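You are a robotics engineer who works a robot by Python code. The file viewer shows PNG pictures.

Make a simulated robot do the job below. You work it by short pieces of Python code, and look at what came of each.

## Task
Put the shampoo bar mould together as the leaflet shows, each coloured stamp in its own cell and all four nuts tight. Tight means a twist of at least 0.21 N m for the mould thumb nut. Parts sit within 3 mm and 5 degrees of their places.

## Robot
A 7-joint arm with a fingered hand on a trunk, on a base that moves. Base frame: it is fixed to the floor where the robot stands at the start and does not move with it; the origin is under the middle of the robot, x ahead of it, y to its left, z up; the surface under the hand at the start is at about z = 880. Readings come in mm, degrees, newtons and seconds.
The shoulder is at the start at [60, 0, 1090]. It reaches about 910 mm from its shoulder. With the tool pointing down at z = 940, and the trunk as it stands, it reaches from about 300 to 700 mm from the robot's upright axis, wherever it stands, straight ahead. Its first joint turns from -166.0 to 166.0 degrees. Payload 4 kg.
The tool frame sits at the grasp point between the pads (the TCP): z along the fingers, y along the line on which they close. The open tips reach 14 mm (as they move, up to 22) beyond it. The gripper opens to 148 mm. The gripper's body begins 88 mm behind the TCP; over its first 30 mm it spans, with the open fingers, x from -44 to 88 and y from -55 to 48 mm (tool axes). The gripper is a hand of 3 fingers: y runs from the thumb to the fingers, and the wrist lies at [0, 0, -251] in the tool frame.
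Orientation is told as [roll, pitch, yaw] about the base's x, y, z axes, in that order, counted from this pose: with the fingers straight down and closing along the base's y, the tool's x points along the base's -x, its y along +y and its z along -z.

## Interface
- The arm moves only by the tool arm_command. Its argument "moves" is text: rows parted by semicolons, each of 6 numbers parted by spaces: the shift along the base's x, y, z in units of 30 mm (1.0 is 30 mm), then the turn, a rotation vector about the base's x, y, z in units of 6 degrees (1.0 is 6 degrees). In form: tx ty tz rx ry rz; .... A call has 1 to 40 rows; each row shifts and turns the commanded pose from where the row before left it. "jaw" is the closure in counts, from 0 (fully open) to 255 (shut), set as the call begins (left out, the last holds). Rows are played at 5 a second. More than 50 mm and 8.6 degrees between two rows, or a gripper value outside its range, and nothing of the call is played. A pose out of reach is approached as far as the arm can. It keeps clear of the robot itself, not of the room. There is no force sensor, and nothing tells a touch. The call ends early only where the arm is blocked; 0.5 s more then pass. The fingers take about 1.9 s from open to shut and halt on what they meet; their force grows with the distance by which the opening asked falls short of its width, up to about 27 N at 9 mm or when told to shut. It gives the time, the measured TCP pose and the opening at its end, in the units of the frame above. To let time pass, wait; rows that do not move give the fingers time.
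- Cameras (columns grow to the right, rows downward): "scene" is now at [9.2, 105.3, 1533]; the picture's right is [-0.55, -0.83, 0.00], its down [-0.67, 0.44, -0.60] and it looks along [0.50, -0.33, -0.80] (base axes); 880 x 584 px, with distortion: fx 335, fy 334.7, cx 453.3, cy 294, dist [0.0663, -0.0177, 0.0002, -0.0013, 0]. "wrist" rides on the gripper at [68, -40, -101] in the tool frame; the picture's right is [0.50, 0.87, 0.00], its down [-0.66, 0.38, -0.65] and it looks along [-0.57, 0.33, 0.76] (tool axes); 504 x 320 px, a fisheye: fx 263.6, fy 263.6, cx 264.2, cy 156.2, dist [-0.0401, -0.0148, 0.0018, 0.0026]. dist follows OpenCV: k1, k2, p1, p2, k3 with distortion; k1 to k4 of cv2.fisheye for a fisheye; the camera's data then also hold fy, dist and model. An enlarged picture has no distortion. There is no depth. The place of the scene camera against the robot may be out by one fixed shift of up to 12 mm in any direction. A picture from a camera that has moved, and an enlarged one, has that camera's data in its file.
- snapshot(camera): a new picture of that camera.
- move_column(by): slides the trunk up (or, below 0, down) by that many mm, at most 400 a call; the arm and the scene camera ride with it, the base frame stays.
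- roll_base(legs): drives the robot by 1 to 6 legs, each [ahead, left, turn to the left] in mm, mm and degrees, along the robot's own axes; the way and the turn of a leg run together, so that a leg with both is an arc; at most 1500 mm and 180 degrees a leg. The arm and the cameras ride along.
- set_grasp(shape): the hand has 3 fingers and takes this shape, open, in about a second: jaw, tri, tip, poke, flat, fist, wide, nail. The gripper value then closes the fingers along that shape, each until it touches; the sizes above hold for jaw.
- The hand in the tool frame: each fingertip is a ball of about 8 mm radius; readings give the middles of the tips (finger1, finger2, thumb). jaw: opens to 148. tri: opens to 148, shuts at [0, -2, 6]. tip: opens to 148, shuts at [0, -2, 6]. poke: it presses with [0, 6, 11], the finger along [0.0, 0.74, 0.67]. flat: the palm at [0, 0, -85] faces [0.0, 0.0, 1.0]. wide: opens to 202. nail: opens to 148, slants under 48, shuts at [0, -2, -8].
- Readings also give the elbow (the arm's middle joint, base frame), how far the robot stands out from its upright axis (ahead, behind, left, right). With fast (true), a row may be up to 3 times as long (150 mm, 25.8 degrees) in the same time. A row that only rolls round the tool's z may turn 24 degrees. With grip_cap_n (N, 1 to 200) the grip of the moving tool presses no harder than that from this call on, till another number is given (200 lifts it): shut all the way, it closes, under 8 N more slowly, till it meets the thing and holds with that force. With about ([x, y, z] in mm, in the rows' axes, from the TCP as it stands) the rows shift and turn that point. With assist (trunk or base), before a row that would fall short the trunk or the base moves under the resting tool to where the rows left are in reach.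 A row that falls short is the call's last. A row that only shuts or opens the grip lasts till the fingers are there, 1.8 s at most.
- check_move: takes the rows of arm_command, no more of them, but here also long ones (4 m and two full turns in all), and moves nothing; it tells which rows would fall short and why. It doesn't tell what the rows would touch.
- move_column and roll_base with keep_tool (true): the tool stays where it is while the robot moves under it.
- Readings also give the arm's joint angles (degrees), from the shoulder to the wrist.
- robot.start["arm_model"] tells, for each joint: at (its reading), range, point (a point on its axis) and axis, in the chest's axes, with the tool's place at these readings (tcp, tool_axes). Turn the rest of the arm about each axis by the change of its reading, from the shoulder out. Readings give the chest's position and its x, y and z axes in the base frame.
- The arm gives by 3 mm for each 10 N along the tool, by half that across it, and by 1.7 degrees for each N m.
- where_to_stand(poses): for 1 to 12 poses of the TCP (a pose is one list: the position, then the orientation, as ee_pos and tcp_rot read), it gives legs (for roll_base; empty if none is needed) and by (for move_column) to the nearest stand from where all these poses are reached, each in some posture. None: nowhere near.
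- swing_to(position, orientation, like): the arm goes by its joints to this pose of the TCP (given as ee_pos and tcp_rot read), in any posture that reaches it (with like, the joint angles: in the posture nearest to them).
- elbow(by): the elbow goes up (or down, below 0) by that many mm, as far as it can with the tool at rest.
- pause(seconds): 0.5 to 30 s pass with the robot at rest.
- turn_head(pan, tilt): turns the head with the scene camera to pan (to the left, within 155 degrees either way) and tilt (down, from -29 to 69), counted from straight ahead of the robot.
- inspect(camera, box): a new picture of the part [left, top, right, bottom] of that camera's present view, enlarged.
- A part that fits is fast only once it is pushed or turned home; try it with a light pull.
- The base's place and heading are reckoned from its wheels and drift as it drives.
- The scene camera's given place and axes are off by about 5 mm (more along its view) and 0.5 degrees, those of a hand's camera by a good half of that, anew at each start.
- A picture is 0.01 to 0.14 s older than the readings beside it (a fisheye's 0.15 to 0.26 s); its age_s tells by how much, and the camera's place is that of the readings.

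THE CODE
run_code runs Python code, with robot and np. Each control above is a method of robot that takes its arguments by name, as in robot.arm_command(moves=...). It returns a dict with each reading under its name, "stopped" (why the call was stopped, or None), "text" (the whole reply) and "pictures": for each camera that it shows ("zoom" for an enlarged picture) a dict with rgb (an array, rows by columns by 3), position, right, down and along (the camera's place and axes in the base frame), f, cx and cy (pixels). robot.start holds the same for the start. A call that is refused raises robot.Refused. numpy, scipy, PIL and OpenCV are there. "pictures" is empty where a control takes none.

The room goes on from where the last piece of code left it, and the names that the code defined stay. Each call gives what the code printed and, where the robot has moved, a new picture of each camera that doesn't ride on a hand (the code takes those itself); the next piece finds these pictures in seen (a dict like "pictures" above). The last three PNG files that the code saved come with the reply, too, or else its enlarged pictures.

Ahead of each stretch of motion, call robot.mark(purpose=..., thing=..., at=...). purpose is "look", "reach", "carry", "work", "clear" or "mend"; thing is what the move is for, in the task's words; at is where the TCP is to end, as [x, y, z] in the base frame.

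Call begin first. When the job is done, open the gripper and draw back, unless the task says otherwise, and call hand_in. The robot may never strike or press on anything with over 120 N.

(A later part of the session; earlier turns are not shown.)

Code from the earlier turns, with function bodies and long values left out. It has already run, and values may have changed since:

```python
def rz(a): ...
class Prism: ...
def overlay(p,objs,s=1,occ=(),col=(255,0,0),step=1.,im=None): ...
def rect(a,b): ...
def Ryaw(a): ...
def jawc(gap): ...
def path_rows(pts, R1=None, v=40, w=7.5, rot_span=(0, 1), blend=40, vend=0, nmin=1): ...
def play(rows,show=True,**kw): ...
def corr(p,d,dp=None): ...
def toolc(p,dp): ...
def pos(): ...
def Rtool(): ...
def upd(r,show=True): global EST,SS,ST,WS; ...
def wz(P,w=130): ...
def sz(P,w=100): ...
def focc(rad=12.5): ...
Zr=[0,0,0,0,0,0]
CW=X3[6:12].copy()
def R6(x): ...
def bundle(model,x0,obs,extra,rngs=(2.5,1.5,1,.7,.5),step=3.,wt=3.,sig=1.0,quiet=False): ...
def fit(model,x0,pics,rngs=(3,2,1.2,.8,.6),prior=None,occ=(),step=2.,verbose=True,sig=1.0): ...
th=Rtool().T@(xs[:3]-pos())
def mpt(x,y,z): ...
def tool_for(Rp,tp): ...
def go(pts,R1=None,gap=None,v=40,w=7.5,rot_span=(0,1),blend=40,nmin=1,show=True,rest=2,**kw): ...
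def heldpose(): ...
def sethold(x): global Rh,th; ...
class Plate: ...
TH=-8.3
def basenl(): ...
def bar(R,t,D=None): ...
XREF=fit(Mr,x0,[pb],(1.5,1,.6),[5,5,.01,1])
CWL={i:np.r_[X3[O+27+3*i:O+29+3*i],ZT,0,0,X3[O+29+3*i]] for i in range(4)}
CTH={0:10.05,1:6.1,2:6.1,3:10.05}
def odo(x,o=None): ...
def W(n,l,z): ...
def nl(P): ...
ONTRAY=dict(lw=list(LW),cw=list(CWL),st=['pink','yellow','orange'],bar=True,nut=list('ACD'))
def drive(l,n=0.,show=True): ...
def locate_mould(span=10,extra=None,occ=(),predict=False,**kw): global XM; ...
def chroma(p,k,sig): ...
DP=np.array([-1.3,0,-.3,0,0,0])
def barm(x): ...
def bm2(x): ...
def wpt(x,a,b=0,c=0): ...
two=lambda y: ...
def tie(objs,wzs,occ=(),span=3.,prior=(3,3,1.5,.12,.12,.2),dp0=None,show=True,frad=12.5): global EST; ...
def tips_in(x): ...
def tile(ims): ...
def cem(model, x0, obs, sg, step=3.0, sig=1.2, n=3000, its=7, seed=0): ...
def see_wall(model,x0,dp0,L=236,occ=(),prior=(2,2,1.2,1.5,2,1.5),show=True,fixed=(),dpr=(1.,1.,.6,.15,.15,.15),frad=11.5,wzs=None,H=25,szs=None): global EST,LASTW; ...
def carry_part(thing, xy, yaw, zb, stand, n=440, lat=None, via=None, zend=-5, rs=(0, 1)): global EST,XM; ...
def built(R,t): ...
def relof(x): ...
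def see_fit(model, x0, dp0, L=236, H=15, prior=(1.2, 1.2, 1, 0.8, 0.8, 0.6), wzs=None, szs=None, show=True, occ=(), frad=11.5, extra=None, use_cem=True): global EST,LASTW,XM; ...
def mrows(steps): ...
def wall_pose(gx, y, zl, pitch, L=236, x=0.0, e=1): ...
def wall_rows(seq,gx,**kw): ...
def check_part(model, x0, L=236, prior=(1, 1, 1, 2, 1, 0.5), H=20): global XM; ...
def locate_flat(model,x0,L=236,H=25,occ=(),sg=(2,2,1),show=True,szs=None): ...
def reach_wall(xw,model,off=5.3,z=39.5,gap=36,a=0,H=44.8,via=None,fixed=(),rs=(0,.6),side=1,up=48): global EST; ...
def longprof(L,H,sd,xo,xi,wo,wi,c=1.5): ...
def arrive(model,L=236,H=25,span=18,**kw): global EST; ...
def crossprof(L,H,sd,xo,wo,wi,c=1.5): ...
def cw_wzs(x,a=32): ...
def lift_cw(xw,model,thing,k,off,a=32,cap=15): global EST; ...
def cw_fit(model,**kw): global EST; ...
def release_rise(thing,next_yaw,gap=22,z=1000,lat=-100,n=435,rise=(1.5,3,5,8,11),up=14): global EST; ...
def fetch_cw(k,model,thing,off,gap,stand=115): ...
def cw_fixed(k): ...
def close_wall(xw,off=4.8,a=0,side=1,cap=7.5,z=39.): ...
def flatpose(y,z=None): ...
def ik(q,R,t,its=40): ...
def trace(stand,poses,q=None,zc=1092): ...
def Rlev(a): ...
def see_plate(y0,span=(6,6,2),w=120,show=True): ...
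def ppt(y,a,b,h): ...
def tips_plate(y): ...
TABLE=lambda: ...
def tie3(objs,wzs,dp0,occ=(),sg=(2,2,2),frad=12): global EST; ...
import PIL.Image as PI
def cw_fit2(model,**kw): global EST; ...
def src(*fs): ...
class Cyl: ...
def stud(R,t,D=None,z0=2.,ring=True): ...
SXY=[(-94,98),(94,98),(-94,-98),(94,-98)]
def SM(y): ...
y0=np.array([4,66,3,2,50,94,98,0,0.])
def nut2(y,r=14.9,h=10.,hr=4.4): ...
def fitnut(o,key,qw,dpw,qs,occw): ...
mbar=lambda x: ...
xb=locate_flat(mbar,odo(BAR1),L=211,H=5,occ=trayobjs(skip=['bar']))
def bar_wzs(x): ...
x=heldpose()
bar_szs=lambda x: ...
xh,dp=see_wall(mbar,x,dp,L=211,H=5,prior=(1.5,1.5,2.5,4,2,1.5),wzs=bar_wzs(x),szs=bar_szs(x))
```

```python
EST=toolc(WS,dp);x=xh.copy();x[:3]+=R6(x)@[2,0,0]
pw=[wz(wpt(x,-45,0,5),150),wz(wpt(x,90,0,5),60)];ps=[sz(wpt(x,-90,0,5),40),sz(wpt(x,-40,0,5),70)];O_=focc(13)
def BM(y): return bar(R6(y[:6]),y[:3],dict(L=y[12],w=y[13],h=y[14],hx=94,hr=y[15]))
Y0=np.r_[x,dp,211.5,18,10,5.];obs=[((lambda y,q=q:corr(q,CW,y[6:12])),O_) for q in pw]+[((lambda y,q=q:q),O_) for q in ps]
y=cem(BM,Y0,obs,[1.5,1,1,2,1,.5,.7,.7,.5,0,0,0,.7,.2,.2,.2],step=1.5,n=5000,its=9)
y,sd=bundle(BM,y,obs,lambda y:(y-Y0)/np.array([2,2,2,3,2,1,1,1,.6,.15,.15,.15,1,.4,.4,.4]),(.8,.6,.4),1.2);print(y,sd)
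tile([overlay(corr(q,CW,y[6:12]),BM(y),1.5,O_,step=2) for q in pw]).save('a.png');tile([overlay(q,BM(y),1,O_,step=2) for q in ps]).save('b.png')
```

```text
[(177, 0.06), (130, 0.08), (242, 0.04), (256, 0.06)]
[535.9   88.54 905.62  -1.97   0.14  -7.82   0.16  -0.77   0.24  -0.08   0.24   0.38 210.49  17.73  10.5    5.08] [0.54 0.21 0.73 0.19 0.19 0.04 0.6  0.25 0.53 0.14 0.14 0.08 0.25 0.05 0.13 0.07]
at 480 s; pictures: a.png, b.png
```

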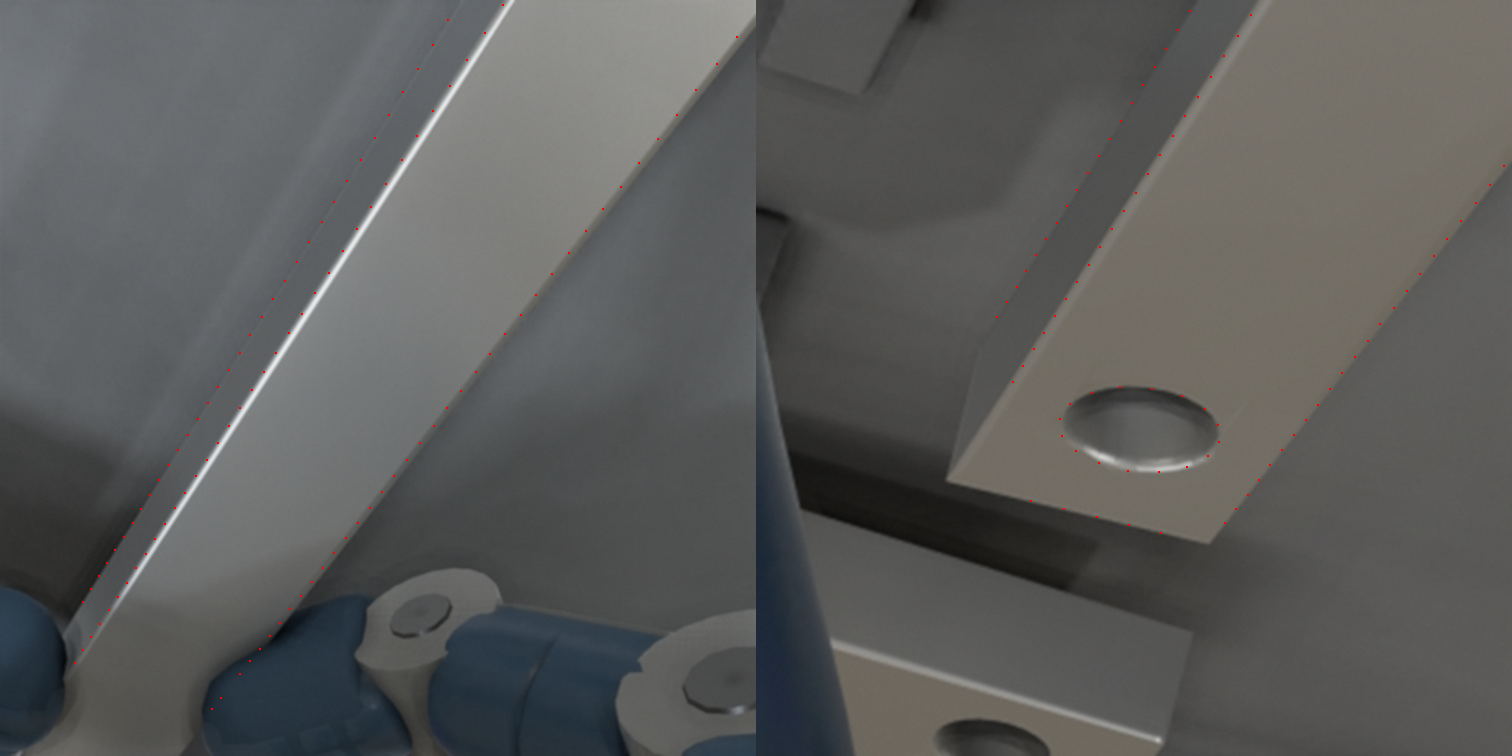

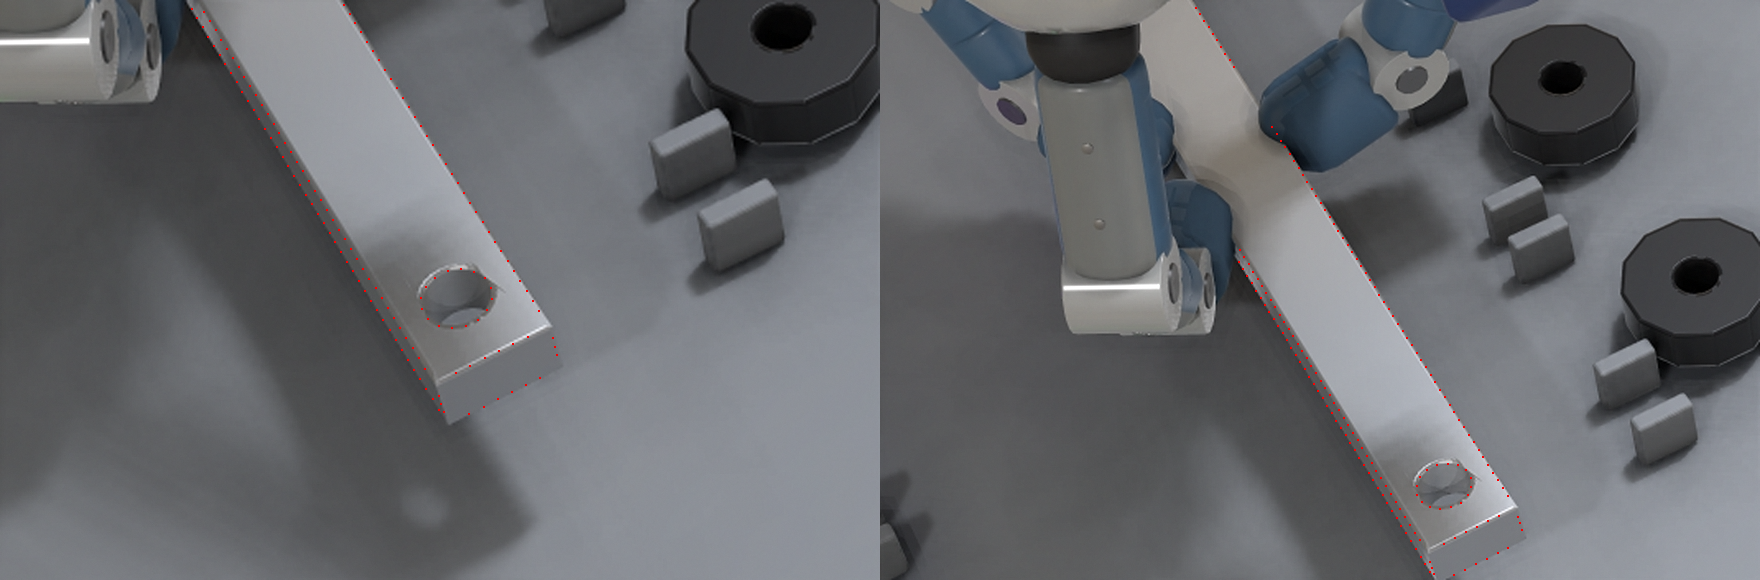

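```python
BD=dict(L=210.8,w=17.8,h=10.1,hx=94,hr=5.0);dp=y[6:12];EST=toolc(WS,dp);sethold(y[:6]);print(th)
WREF=WS['rgb'].copy()
XM=odo(XREF);Rg,tg=tool_for(rz(XM[3]),mpt(0,-98,41));robot.mark(purpose='carry',thing='bar',at=list(map(float,tg)))
Rq,q=tool_for(rz(XM[3]),W(385,basenl()[1]-215,983))
go([pos()+[-15,-10,55],q],Rq,v=26,blend=50)
EST=toolc(WS,DP);x=heldpose()
bar_wzs=lambda x:[(wpt(x,-45,0,5),150),(wpt(x,85,0,5),80)]
bar_szs=lambda x:[(wpt(x,-80,0,5),55),(wpt(x,80,0,5),55)]
xh,dp=see_wall(mbar,x,DP,L=211,H=5,prior=(1.,1.,1.,2,1,1),wzs=bar_wzs(x),szs=bar_szs(x))
```

```text
[ 1.7  -7.12  3.4 ]
t 483.2 pos [357.7, -73.0, 986.8] cam [357.03 -72.38 987.17] rot [1.7, 0.0, -5.4] [ 1.76 -0.01 -5.43] gap 19.4 tips [[10.4, 8.3, -10.0], [-11.2, 8.3, -9.3], [-0.3, -21.5, -8.5]] 
 q [-86.6, -37.3, -102.3, 116.5, -40.2, 61.8, -87.3] base [-0.3, 171.7, -6.0] chest [-0.6, 172.7, 1102.3] stop None
[(141, 0.05), (158, 0.09), (176, 0.09), (26, 0.04)]
part [353.79 -79.51 982.81  -0.9   -1.24  -5.28] 
hand [-3.18  0.06 -0.21  0.01  0.03  0.33] in tool [-0.58 -7.29  3.92] [ 2.54 -1.34  0.16] 
tips in part [[-10.7, 14.9, 14.8], [10.9, 15.0, 13.6], [0.0, -14.7, 11.8]]
at 483 s; pictures: scene, a.png, b.png
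```

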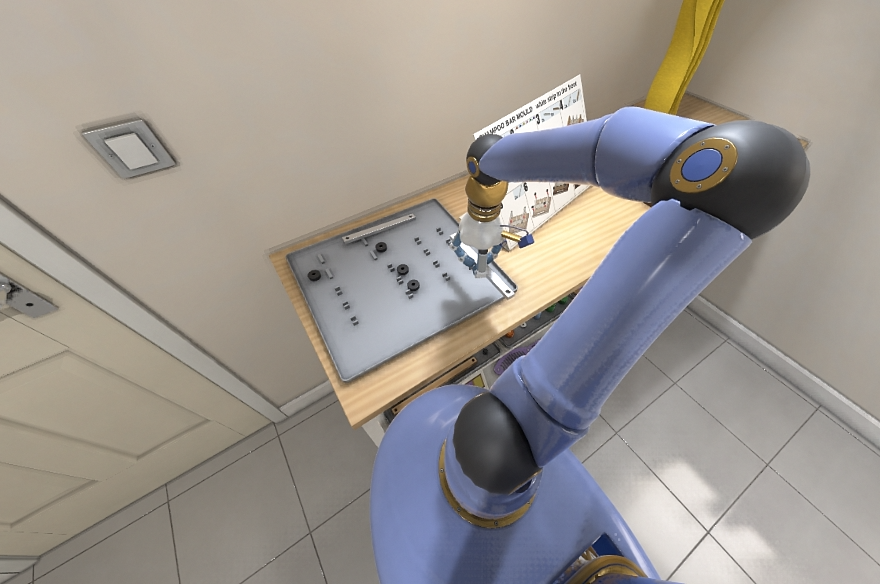

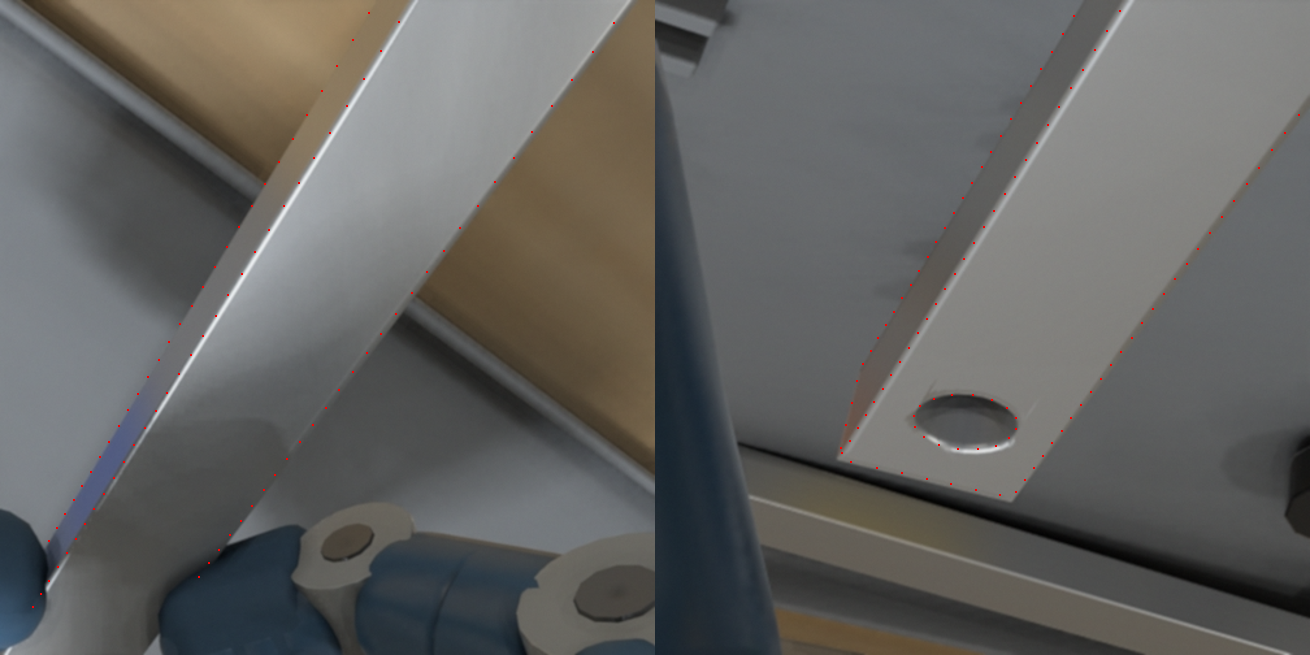

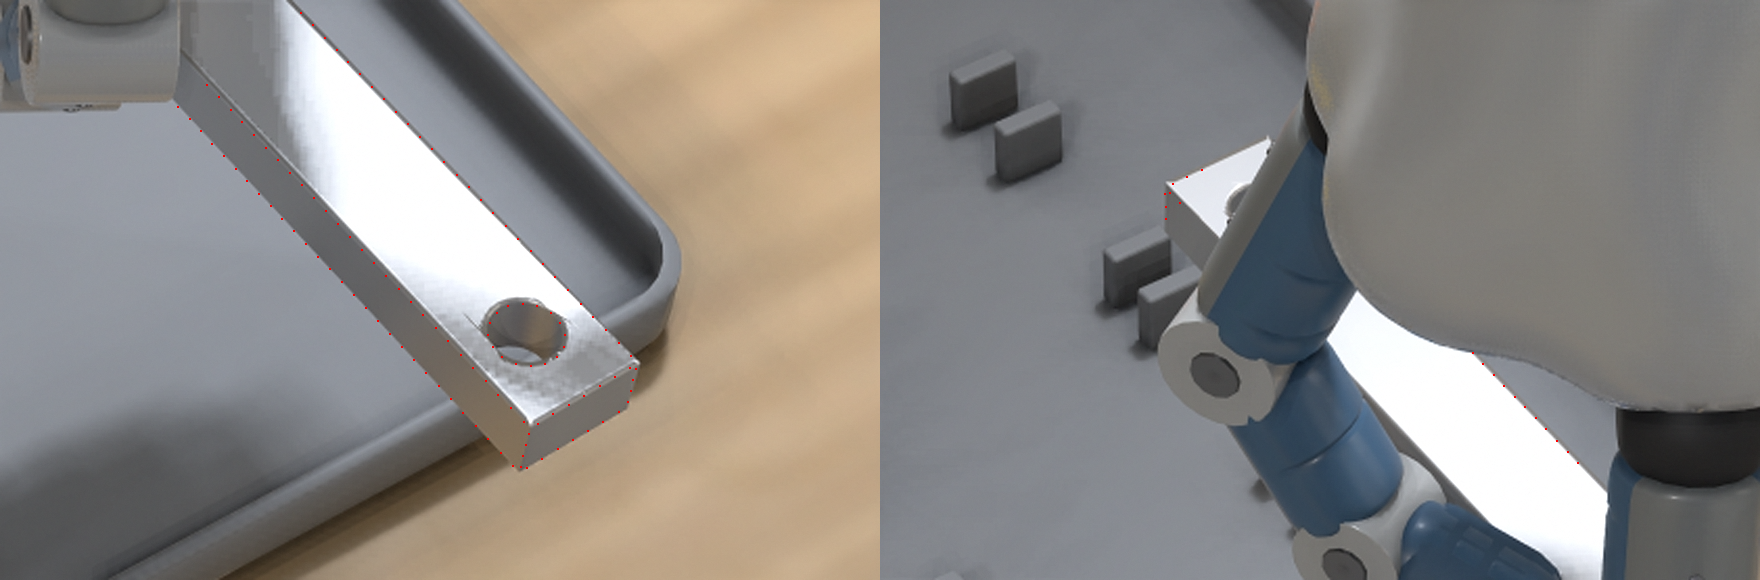

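```python
A=PI.fromarray(WREF).crop((160,0,420,260)).resize((910,910),PI.BICUBIC);B=PI.fromarray(WS['rgb']).crop((160,0,420,260)).resize((910,910),PI.BICUBIC)
tile([A,B]).save('a.png')
tile([PI.fromarray(sz(pos()+[0,0,5],40)['rgb']),PI.fromarray(wz(pos()+Rtool()@[0,-10,0],90)['rgb']).resize((580,580))]).save('b.png')
```

```text
at 483 s; pictures: a.png, b.png
```

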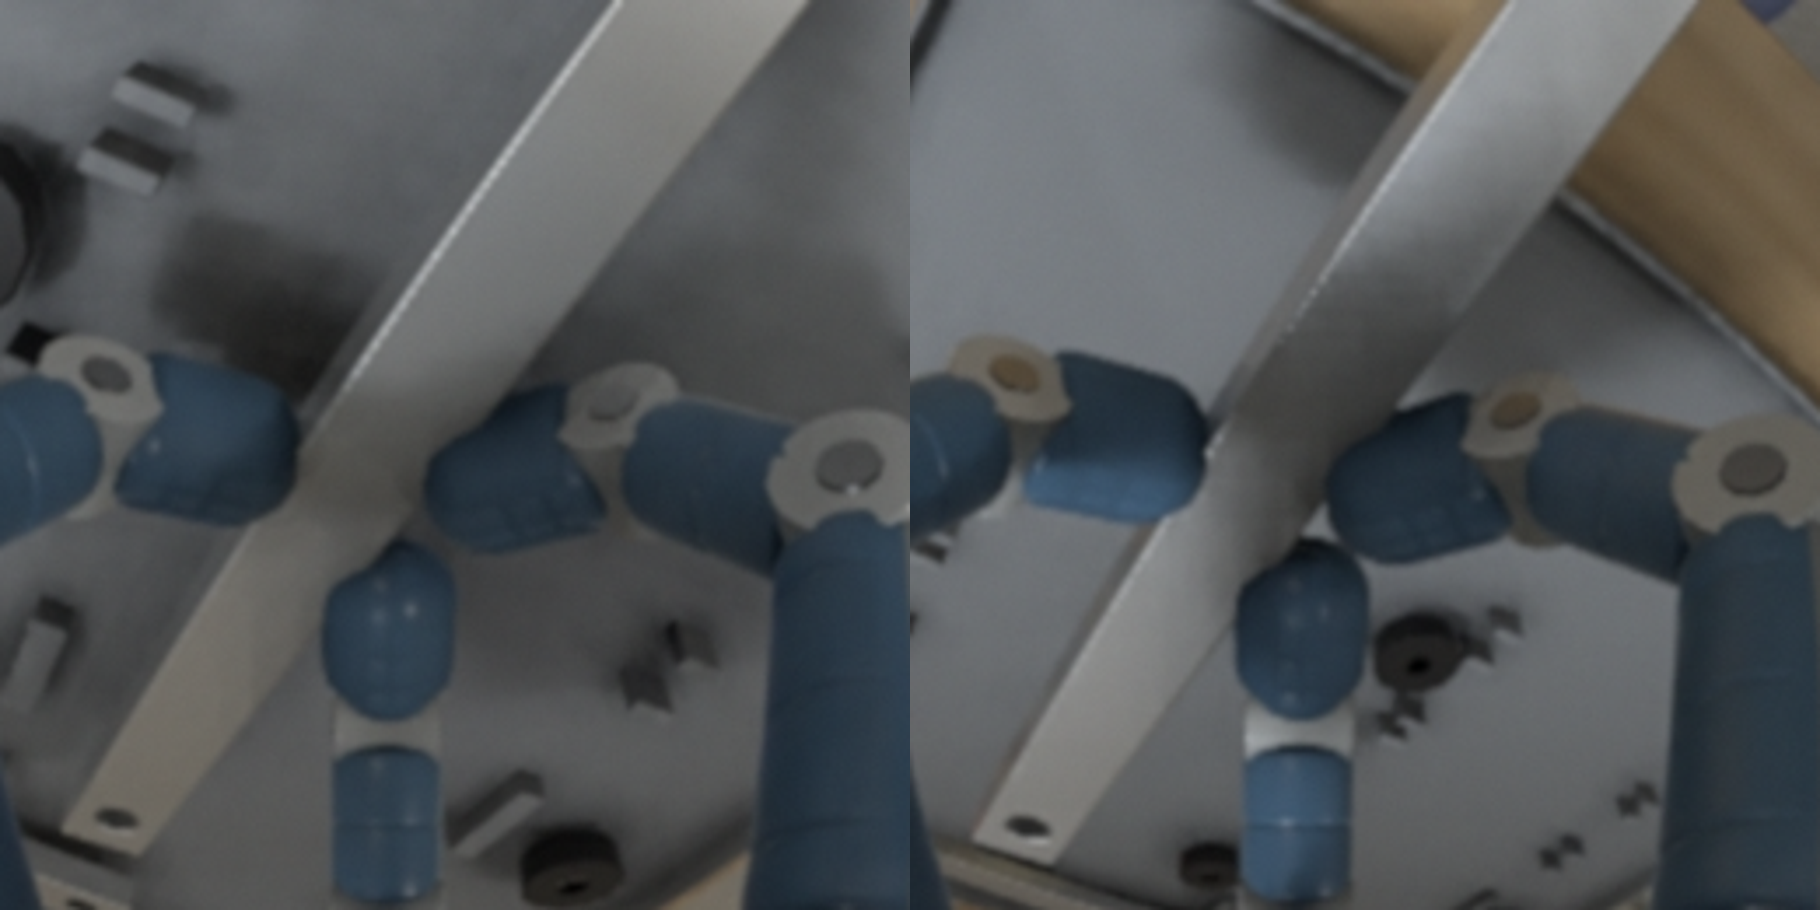

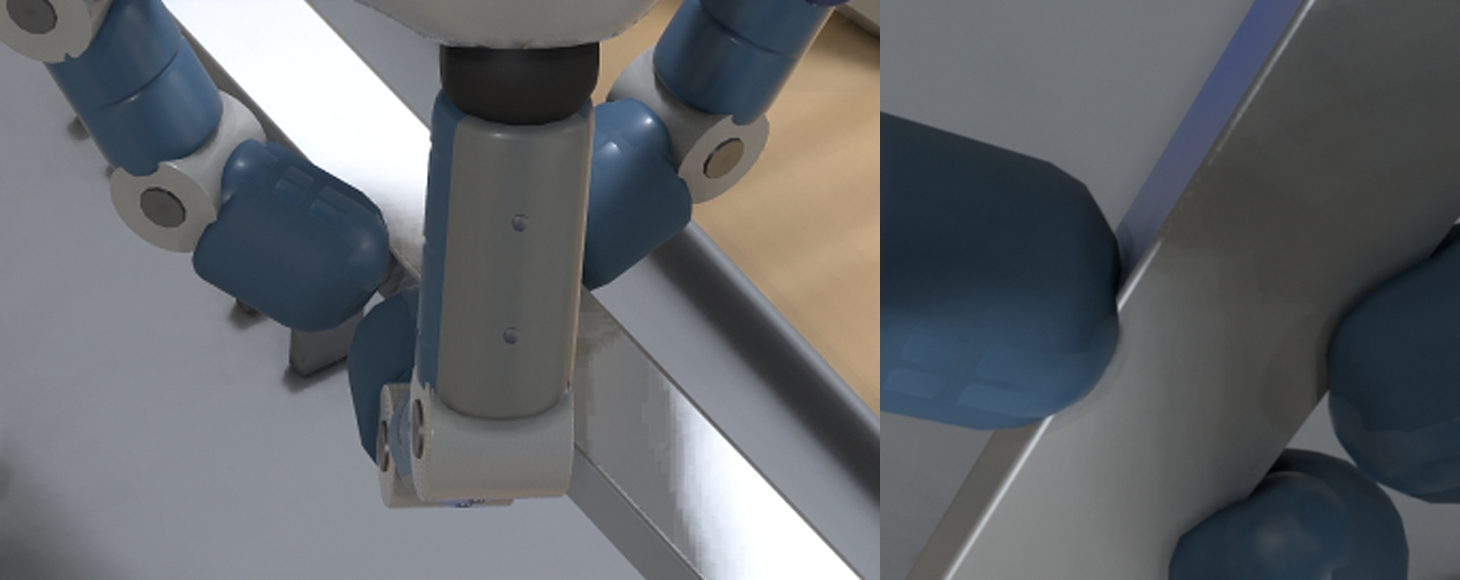

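```python
print([nl(odo(c)[:3])[:2].round(1).tolist()+[round(c[5]-TH,1)] for c in CWL],CTH)
def clipm(y):
    o=[]
    for k,c in enumerate(CWL):
        x=odo(c)
        for a in (1,-1):
            for b in (1,-1): o.append(Prism(rect(y[1],y[2])+[a*y[0],b*(CTH[k]/2+y[4]+y[2]/2)],0,y[3],R6(x),x[:3]+[y[5],y[6],0],bottom=False))
    return o
ps=[sz(W(580,-10,885),60),sz(W(480,0,885),60)];O_=focc(14)+mbar(xh);y0=np.array([40,12,4,10,.5,0,0.])
y=cem(clipm,y0,[((lambda y,q=q:q),O_) for q in ps],[2,1,.5,2,.3,1,1],step=1.5);y=fit(clipm,y,ps,(1,.7,.5),[3,2,1,3,.5,1,1],O_,1.5);YCL=y
tile([overlay(q,clipm(y),1,O_,step=1.5) for q in ps]).save('b.png')
```

```text
Traceback (most recent call last):
  File "code202", line 1, in <module>
    print([nl(odo(c)[:3])[:2].round(1).tolist()+[round(c[5]-TH,1)] for c in CWL],CTH)
              ~~~^^^
  File "code68", line 13, in odo
    o=ODO if o is None else o;x=np.array(x,float);x[:3]=rz(o[2])@x[:3]+[o[0],o[1],0]
                                                                 ~^^^^
IndexError: too many indices for array: array is 0-dimensional, but 1 were indexed
at 483 s; pictures: none, as the robot has not moved
```

```python
print({k:nl(odo(c)[:3])[:2].round(1).tolist()+[round(c[5]-TH,1)] for k,c in CWL.items()},CTH)
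def clipm(y):
    o=[]
    for k,c in CWL.items():
        x=odo(c)
        for a in (1,-1):
            for b in (1,-1): o.append(Prism(rect(y[1],y[2])+[a*y[0],b*(CTH[k]/2+y[4]+y[2]/2)],0,y[3],R6(x),x[:3]+[y[5],y[6],0],bottom=False))
    return o
ps=[sz(W(580,-10,885),60),sz(W(480,0,885),60)];O_=focc(14)+mbar(xh);y0=np.array([40,12,4,10,.5,0,0.])
y=cem(clipm,y0,[((lambda y,q=q:q),O_) for q in ps],[2,1,.5,2,.3,1,1],step=1.5);y=fit(clipm,y,ps,(1,.7,.5),[3,2,1,3,.5,1,1],O_,1.5);YCL=y
tile([overlay(q,clipm(y),1,O_,step=1.5) for q in ps]).save('b.png')
```

```text
{0: [464.8, -23.2, np.float64(88.1)], 1: [514.8, -24.8, np.float64(88.1)], 2: [564.7, -26.4, np.float64(88.1)], 3: [614.5, -28.1, np.float64(88.1)]} {0: 10.05, 1: 6.1, 2: 6.1, 3: 10.05}
[(240, 0.06), (138, 0.06)]
fit [34.99 11.45  3.72 10.76  0.76 -0.14 -0.  ] sd [0.04 0.06 0.08 0.4  0.05 0.31 0.23]
at 483 s; pictures: b.png
```

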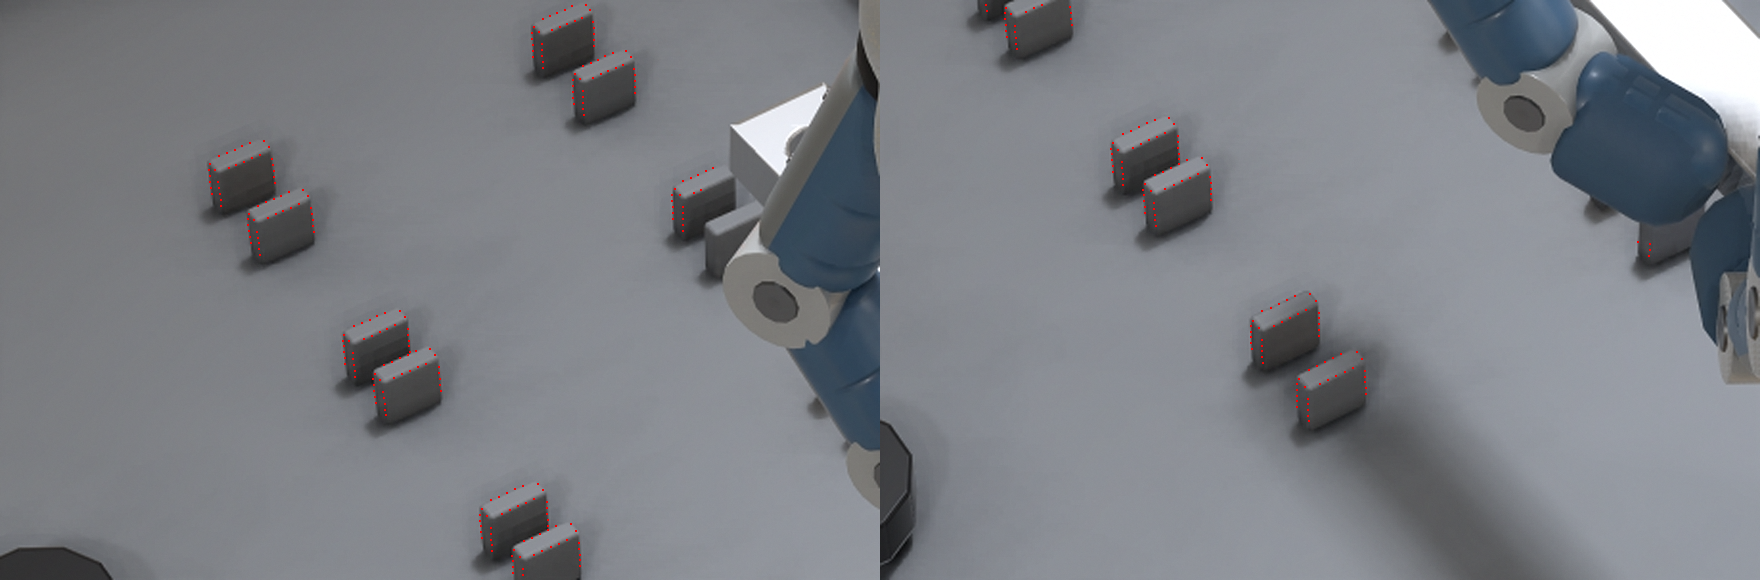

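```python
c1,c2=odo(CWL[1]),odo(CWL[2]);xr=np.r_[(wpt(c1,35,0,0)+wpt(c2,35,0,0))/2+[0,0,11.8],0,0,c1[5]-90];print(xr,nl(xr[:3]))
Rg,tg=tool_for(R6(xr),xr[:3]+[0,0,1.5]);robot.mark(purpose='mend',thing='bar',at=list(map(float,tg)))
go([tg+[-10,-3,40],tg],Rg,v=28,blend=30,rot_span=(0,.6))
EST=toolc(WS,DP);x=heldpose();xh,dp=see_wall(mbar,x,DP,L=211,H=5,prior=(1.,1.,1.5,2,1,1),wzs=bar_wzs(x),szs=bar_szs(x),fixed=clipm(YCL));print((xh[:3]-xr[:3])@R6(xr),xh[5]-xr[5])
```

```text
[514.39 -61.01 894.16   0.     0.    -7.71] [540.97   9.35 894.16]
t 485.9 pos [520.3, -54.8, 898.2] cam [518.57 -54.06 898.45] rot [2.6, 1.6, -7.8] [ 2.66  1.7  -7.73] gap 19.4 tips [[10.4, 8.3, -10.0], [-11.2, 8.3, -9.3], [-0.3, -21.5, -8.5]] 
 q [-123.3, -57.8, -121.0, 88.6, -49.9, 65.8, -75.4] base [-0.3, 171.8, -6.0] chest [-0.5, 172.7, 1102.1] stop None
[(133, 0.06), (155, 0.06), (258, 0.09), (10, 0.18)]
part [515.12 -61.71 895.41   1.06   0.25  -7.8 ] 
hand [-0.78 -0.38 -0.66  0.01 -0.01  0.04] in tool [ 1.59 -7.67  2.08] [ 1.65 -1.31  0.06] 
tips in part [[-8.5, 15.6, 12.7], [13.0, 15.7, 11.5], [2.1, -14.1, 10.1]]
[ 0.81 -0.59  1.24] -0.08853102081907327
at 486 s; pictures: scene, a.png, b.png
```

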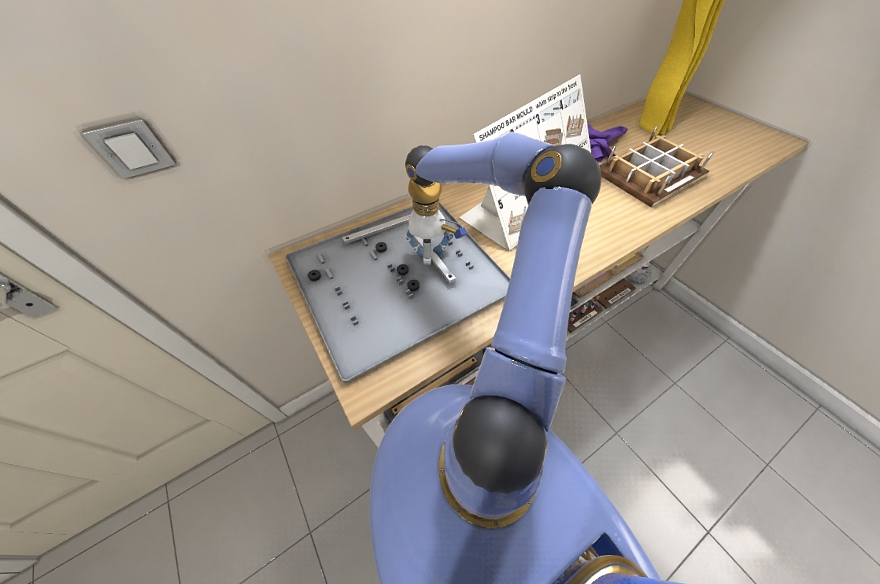

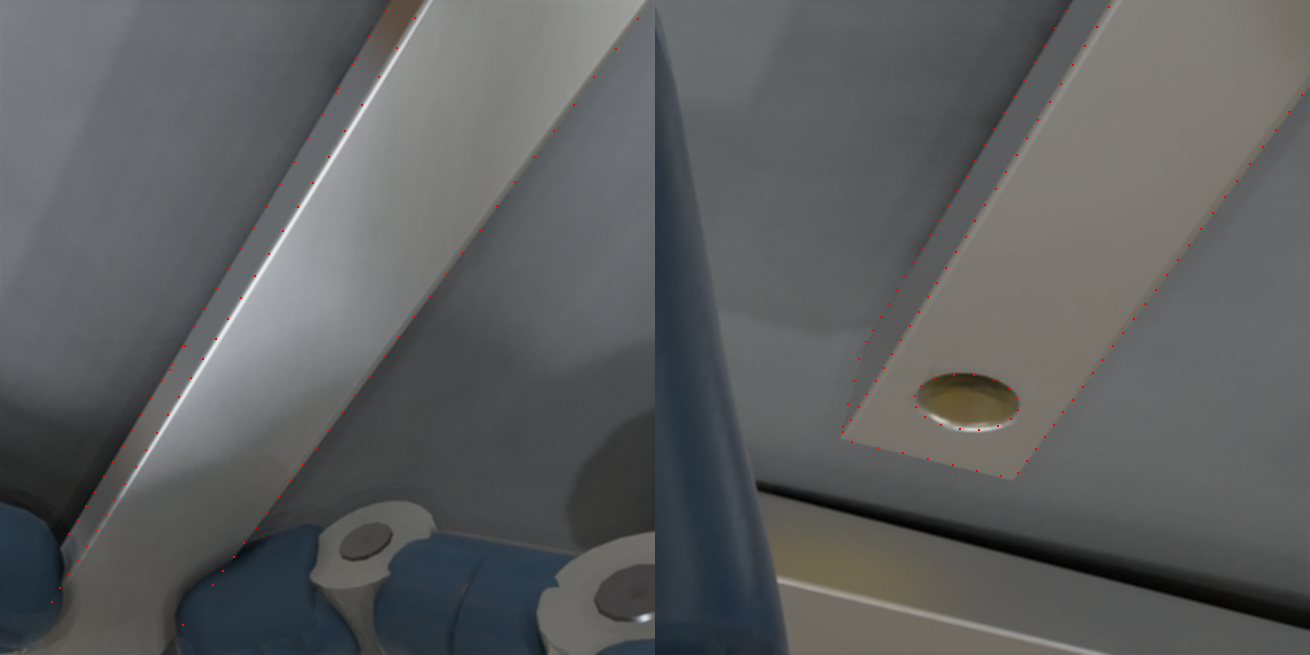

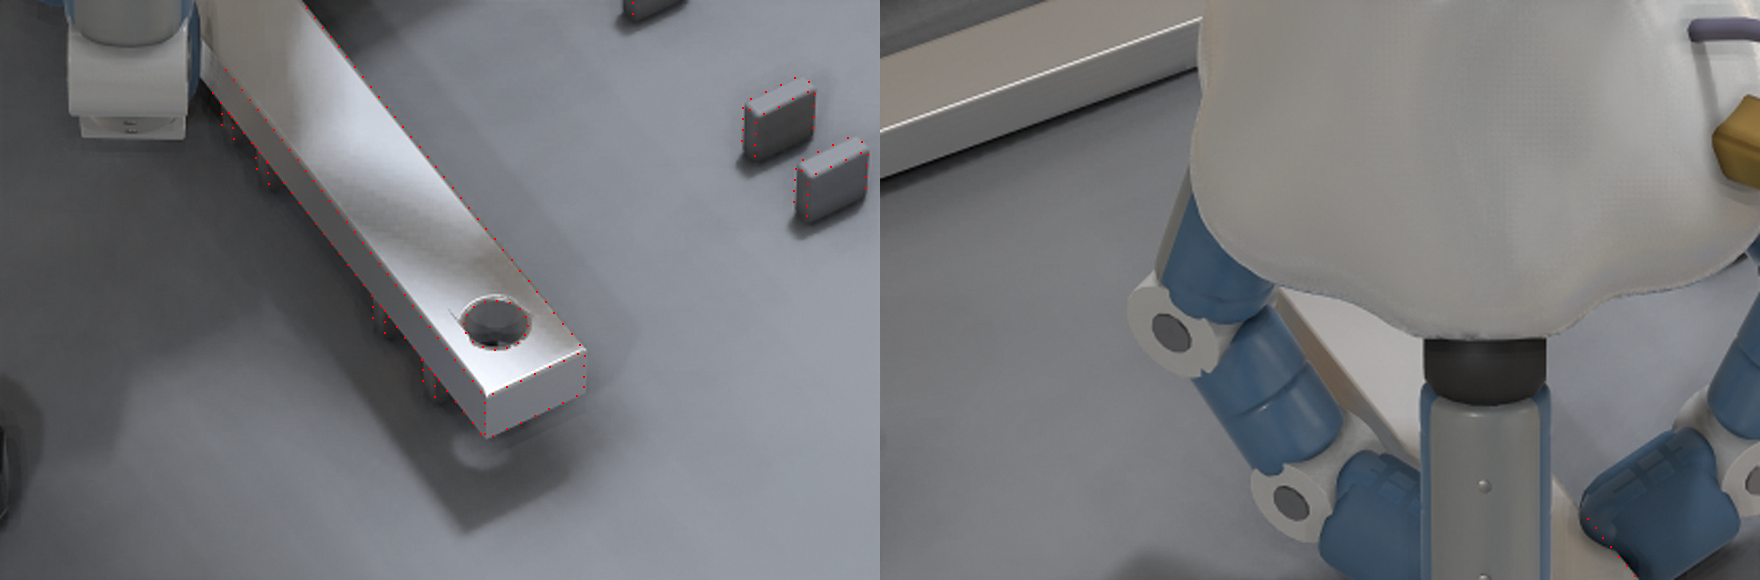

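```python
play([[0,0,-1.3,0,0,0],Zr],show=False);EST=toolc(WS,dp)
xh[2]=xr[2];xh[3:5]=0;t=wpt(xh,0,7.0,-4.4);R=Ryaw(xh[5])
rows=[Zr,Zr]+list(path_rows([t],R,v=3.5,w=1.5))+[Zr]
play(rows,jaw=jawc(40));EST=toolc(WS,dp);print(tips_in(xh))
xh,dp=see_wall(mbar,xh,dp,L=211,H=5,prior=(1.,1.,.3,.3,.2,.7),wzs=bar_wzs(xh),szs=bar_szs(xh)[:1],fixed=clipm(YCL));print((xh[:3]-xr[:3])@R6(xr),xh[5]-xr[5])
```

```text
t 488.8 pos [516.2, -54.2, 891.4] cam [514.62 -52.92 890.61] rot [0.2, -0.1, -7.7] [ 0.13 -0.1  -7.78] gap 37.7 tips [[23.7, 14.0, -7.7], [-23.7, 13.6, -8.0], [0.2, -28.2, -7.8]] 
 q [-123.1, -56.2, -122.0, 92.7, -52.7, 62.0, -72.0] base [-0.3, 171.8, -6.0] chest [-0.6, 172.7, 1102.1] stop None
[[-26.1, 22.1, 3.5], [21.3, 21.8, 3.9], [-2.6, -20.1, 3.5]]
[(156, 0.05), (156, 0.03), (241, 0.11)]
part [515.26 -61.71 894.05  -0.24   0.03  -7.73] 
hand [ 0.06 -0.25 -0.06  0.07  0.01  0.03] in tool [-1.72 -8.37 -3.52] [ 0.45  0.07 -0.01] 
tips in part [[-25.4, 22.3, 4.3], [22.0, 21.9, 4.7], [-1.9, -19.9, 4.1]]
[ 0.95 -0.57 -0.12] -0.026856600903458094
at 489 s; pictures: scene, a.png, b.png
```

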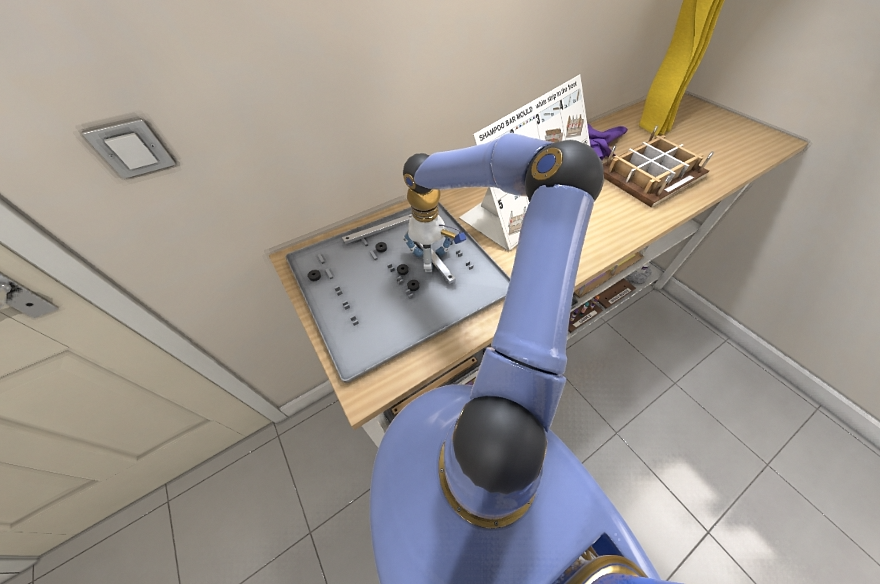

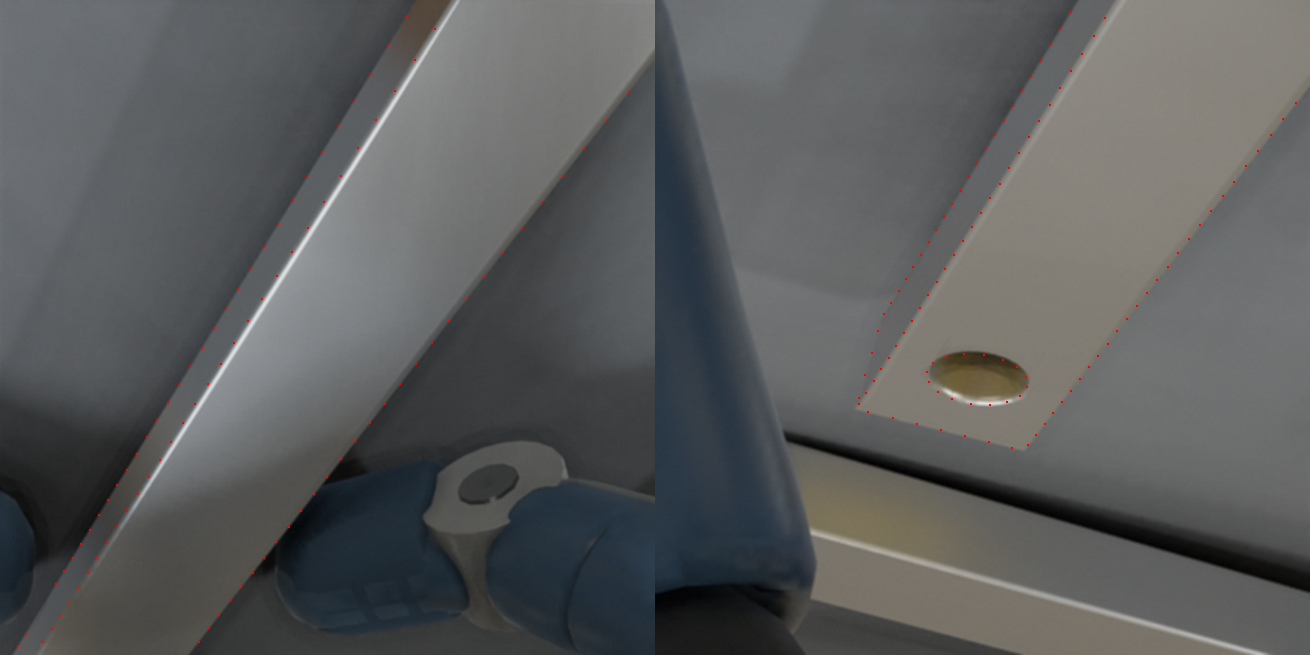

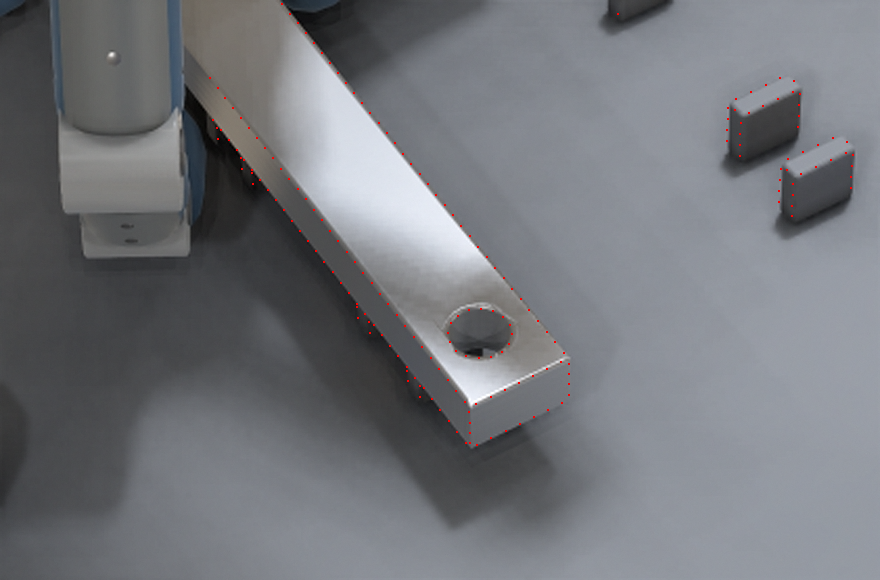

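```python
play([np.r_[R6(xh)@[1.6,-1.0,0],0,0,0],Zr,Zr,Zr,Zr,Zr],jaw=255,grip_cap_n=6)
EST=toolc(WS,dp);print(tips_in(xh));sethold(xh)
XM=odo(XREF);Rg,tg=tool_for(rz(XM[3]),mpt(0,-98,44));robot.mark(purpose='carry',thing='bar',at=list(map(float,tg)))
Rq,q=tool_for(rz(XM[3]),W(385,basenl()[1]-215,987))
rows=[[0,0,2,0,0,0]]+list(path_rows([pos()+[-3,0,55],q-[0,0,2]],Rq,v=26,blend=45))+[Zr,Zr]
play(rows,jaw=255,grip_cap_n=9)
EST=toolc(WS,DP);x=heldpose();xh,dp=see_wall(mbar,x,DP,L=211,H=5,prior=(1.5,1.5,1.5,3,2,1.5),wzs=bar_wzs(x),szs=bar_szs(x))
```

```text
t 490.5 pos [517.4, -54.8, 890.9] cam [516.39 -54.44 891.41] rot [0.2, -0.1, -7.7] [ 0.14 -0.1  -7.73] gap 15.7 tips [[11.9, 7.2, -8.7], [-6.4, 5.4, -6.4], [0.4, -25.9, -7.3]] 
 q [-123.3, -56.5, -122.1, 92.1, -52.7, 62.3, -72.3] base [-0.3, 171.7, -6.0] chest [-0.5, 172.8, 1102.1] stop None
[[-11.7, 14.2, 6.1], [6.6, 12.5, 3.8], [-0.1, -18.8, 4.4]]
t 493.6 pos [357.2, -70.7, 984.4] cam [358.46 -69.99 984.15] rot [0.3, -0.2, -6.0] [ 0.25 -0.31 -5.85] gap 13.6 tips [[7.9, 5.2, -9.5], [-6.1, 5.8, -9.1], [-0.2, -23.2, -7.3]] 
 q [-87.3, -35.7, -103.0, 117.6, -40.5, 60.3, -85.9] base [-0.3, 171.7, -6.0] chest [-0.6, 172.7, 1101.9] stop None
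[(133, 0.03), (156, 0.04), (175, 0.05), (12, 0.05)]
part [355.97 -79.41 987.93   1.98  -1.3   -5.66] 
hand [-1.53 -0.24  0.04 -0.   -0.02  0.03] in tool [-0.   -9.22 -3.78] [-1.84 -0.76 -0.16] 
tips in part [[-7.8, 14.6, 5.4], [6.2, 15.2, 4.7], [0.2, -13.9, 4.0]]
at 494 s; pictures: scene, a.png, b.png
```

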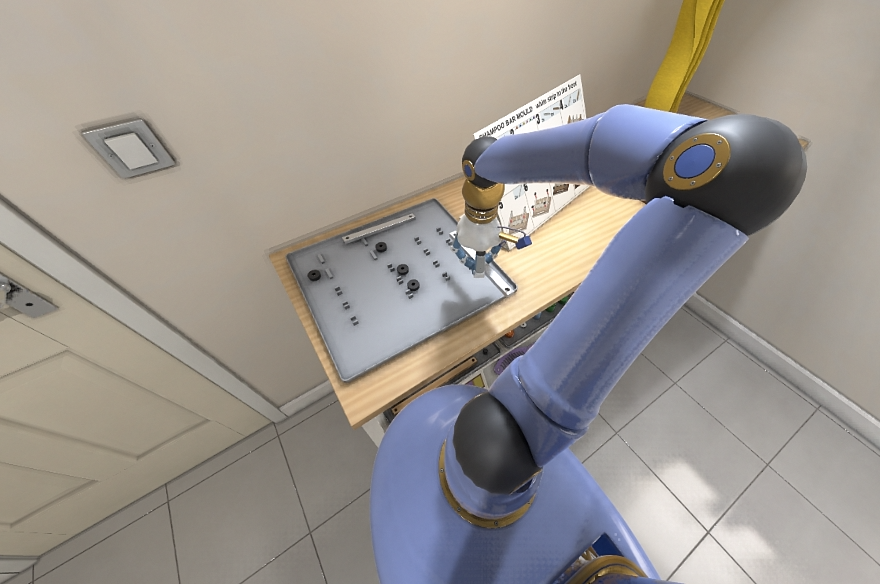

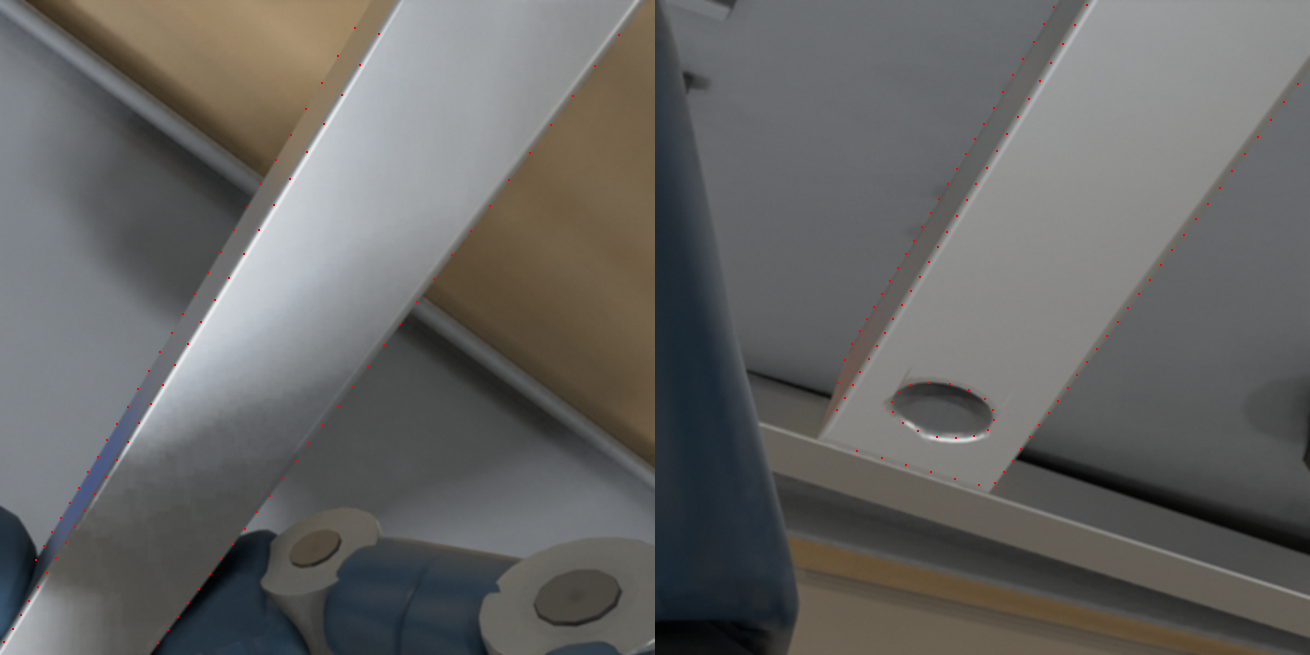

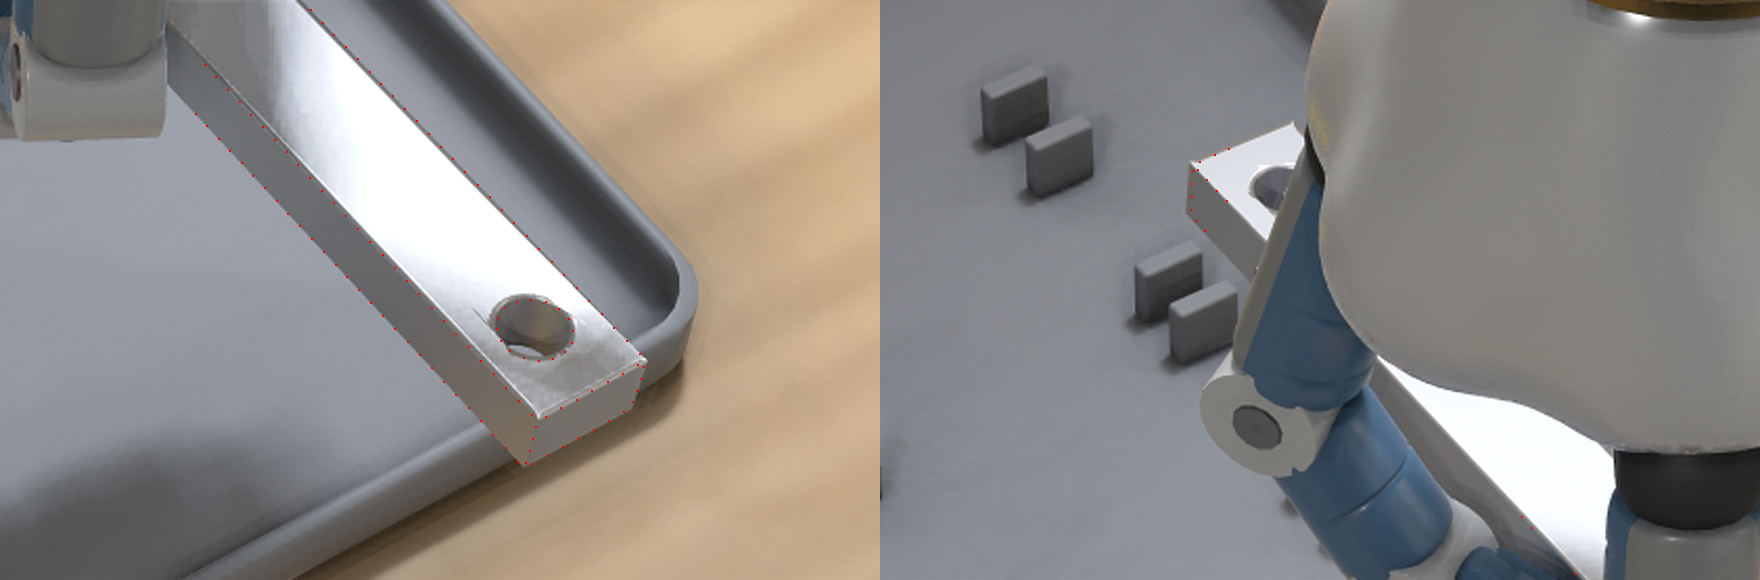

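```python
drive(-635);EST=toolc(WS,DP)
def studs(R,t,**kw): return [o for a,b in SXY for o in stud(R,np.array(t)+R@[a,b,0],**kw)]
locate_mould(span=24,predict=True,occ=mbar(heldpose())+[Plate()],pockets=[],grooves=[],extra=built)
EST=toolc(WS,DP);x=heldpose();xh,dp=see_wall(mbar,x,DP,L=211,H=5,prior=(1.5,1.5,1.5,3,2,1.5),wzs=bar_wzs(x),szs=bar_szs(x));print(relof(xh))
```

```text
t 499.1 pos [271.5, -891.4, 984.6] cam [ 270.79 -891.25  984.74] rot [0.3, -0.2, -6.0] [ 0.3  -0.19 -5.9 ] gap 13.0 tips [[7.9, 5.2, -9.5], [-5.4, 6.5, -7.5], [-0.2, -23.2, -7.3]] 
 q [-87.2, -35.7, -103.0, 117.6, -40.5, 60.3, -86.0] base [-89.6, -651.4, -5.9] chest [-87.4, -647.9, 1102.2] stop None
mould [ 363.64 -824.87  900.06   -5.58] drift [-18.64 -18.04   2.58] robot at [  -5.65 -633.57]
[(145, 0.05), (151, 0.02), (178, 0.06), (19, 0.07)]
part [ 268.67 -899.47  988.79    2.02   -0.43   -5.55] 
hand [-0.77  1.17 -0.12 -0.08 -0.03  0.1 ] in tool [ 0.38 -9.46 -4.21] [-1.83  0.   -0.25] 
tips in part [[-7.5, 14.9, 4.8], [5.9, 16.0, 2.8], [0.5, -13.6, 3.5]]
[-87.27 -83.47  88.73   2.05  -0.24   0.03]
at 499 s; pictures: scene, c.png, a.png, b.png
```

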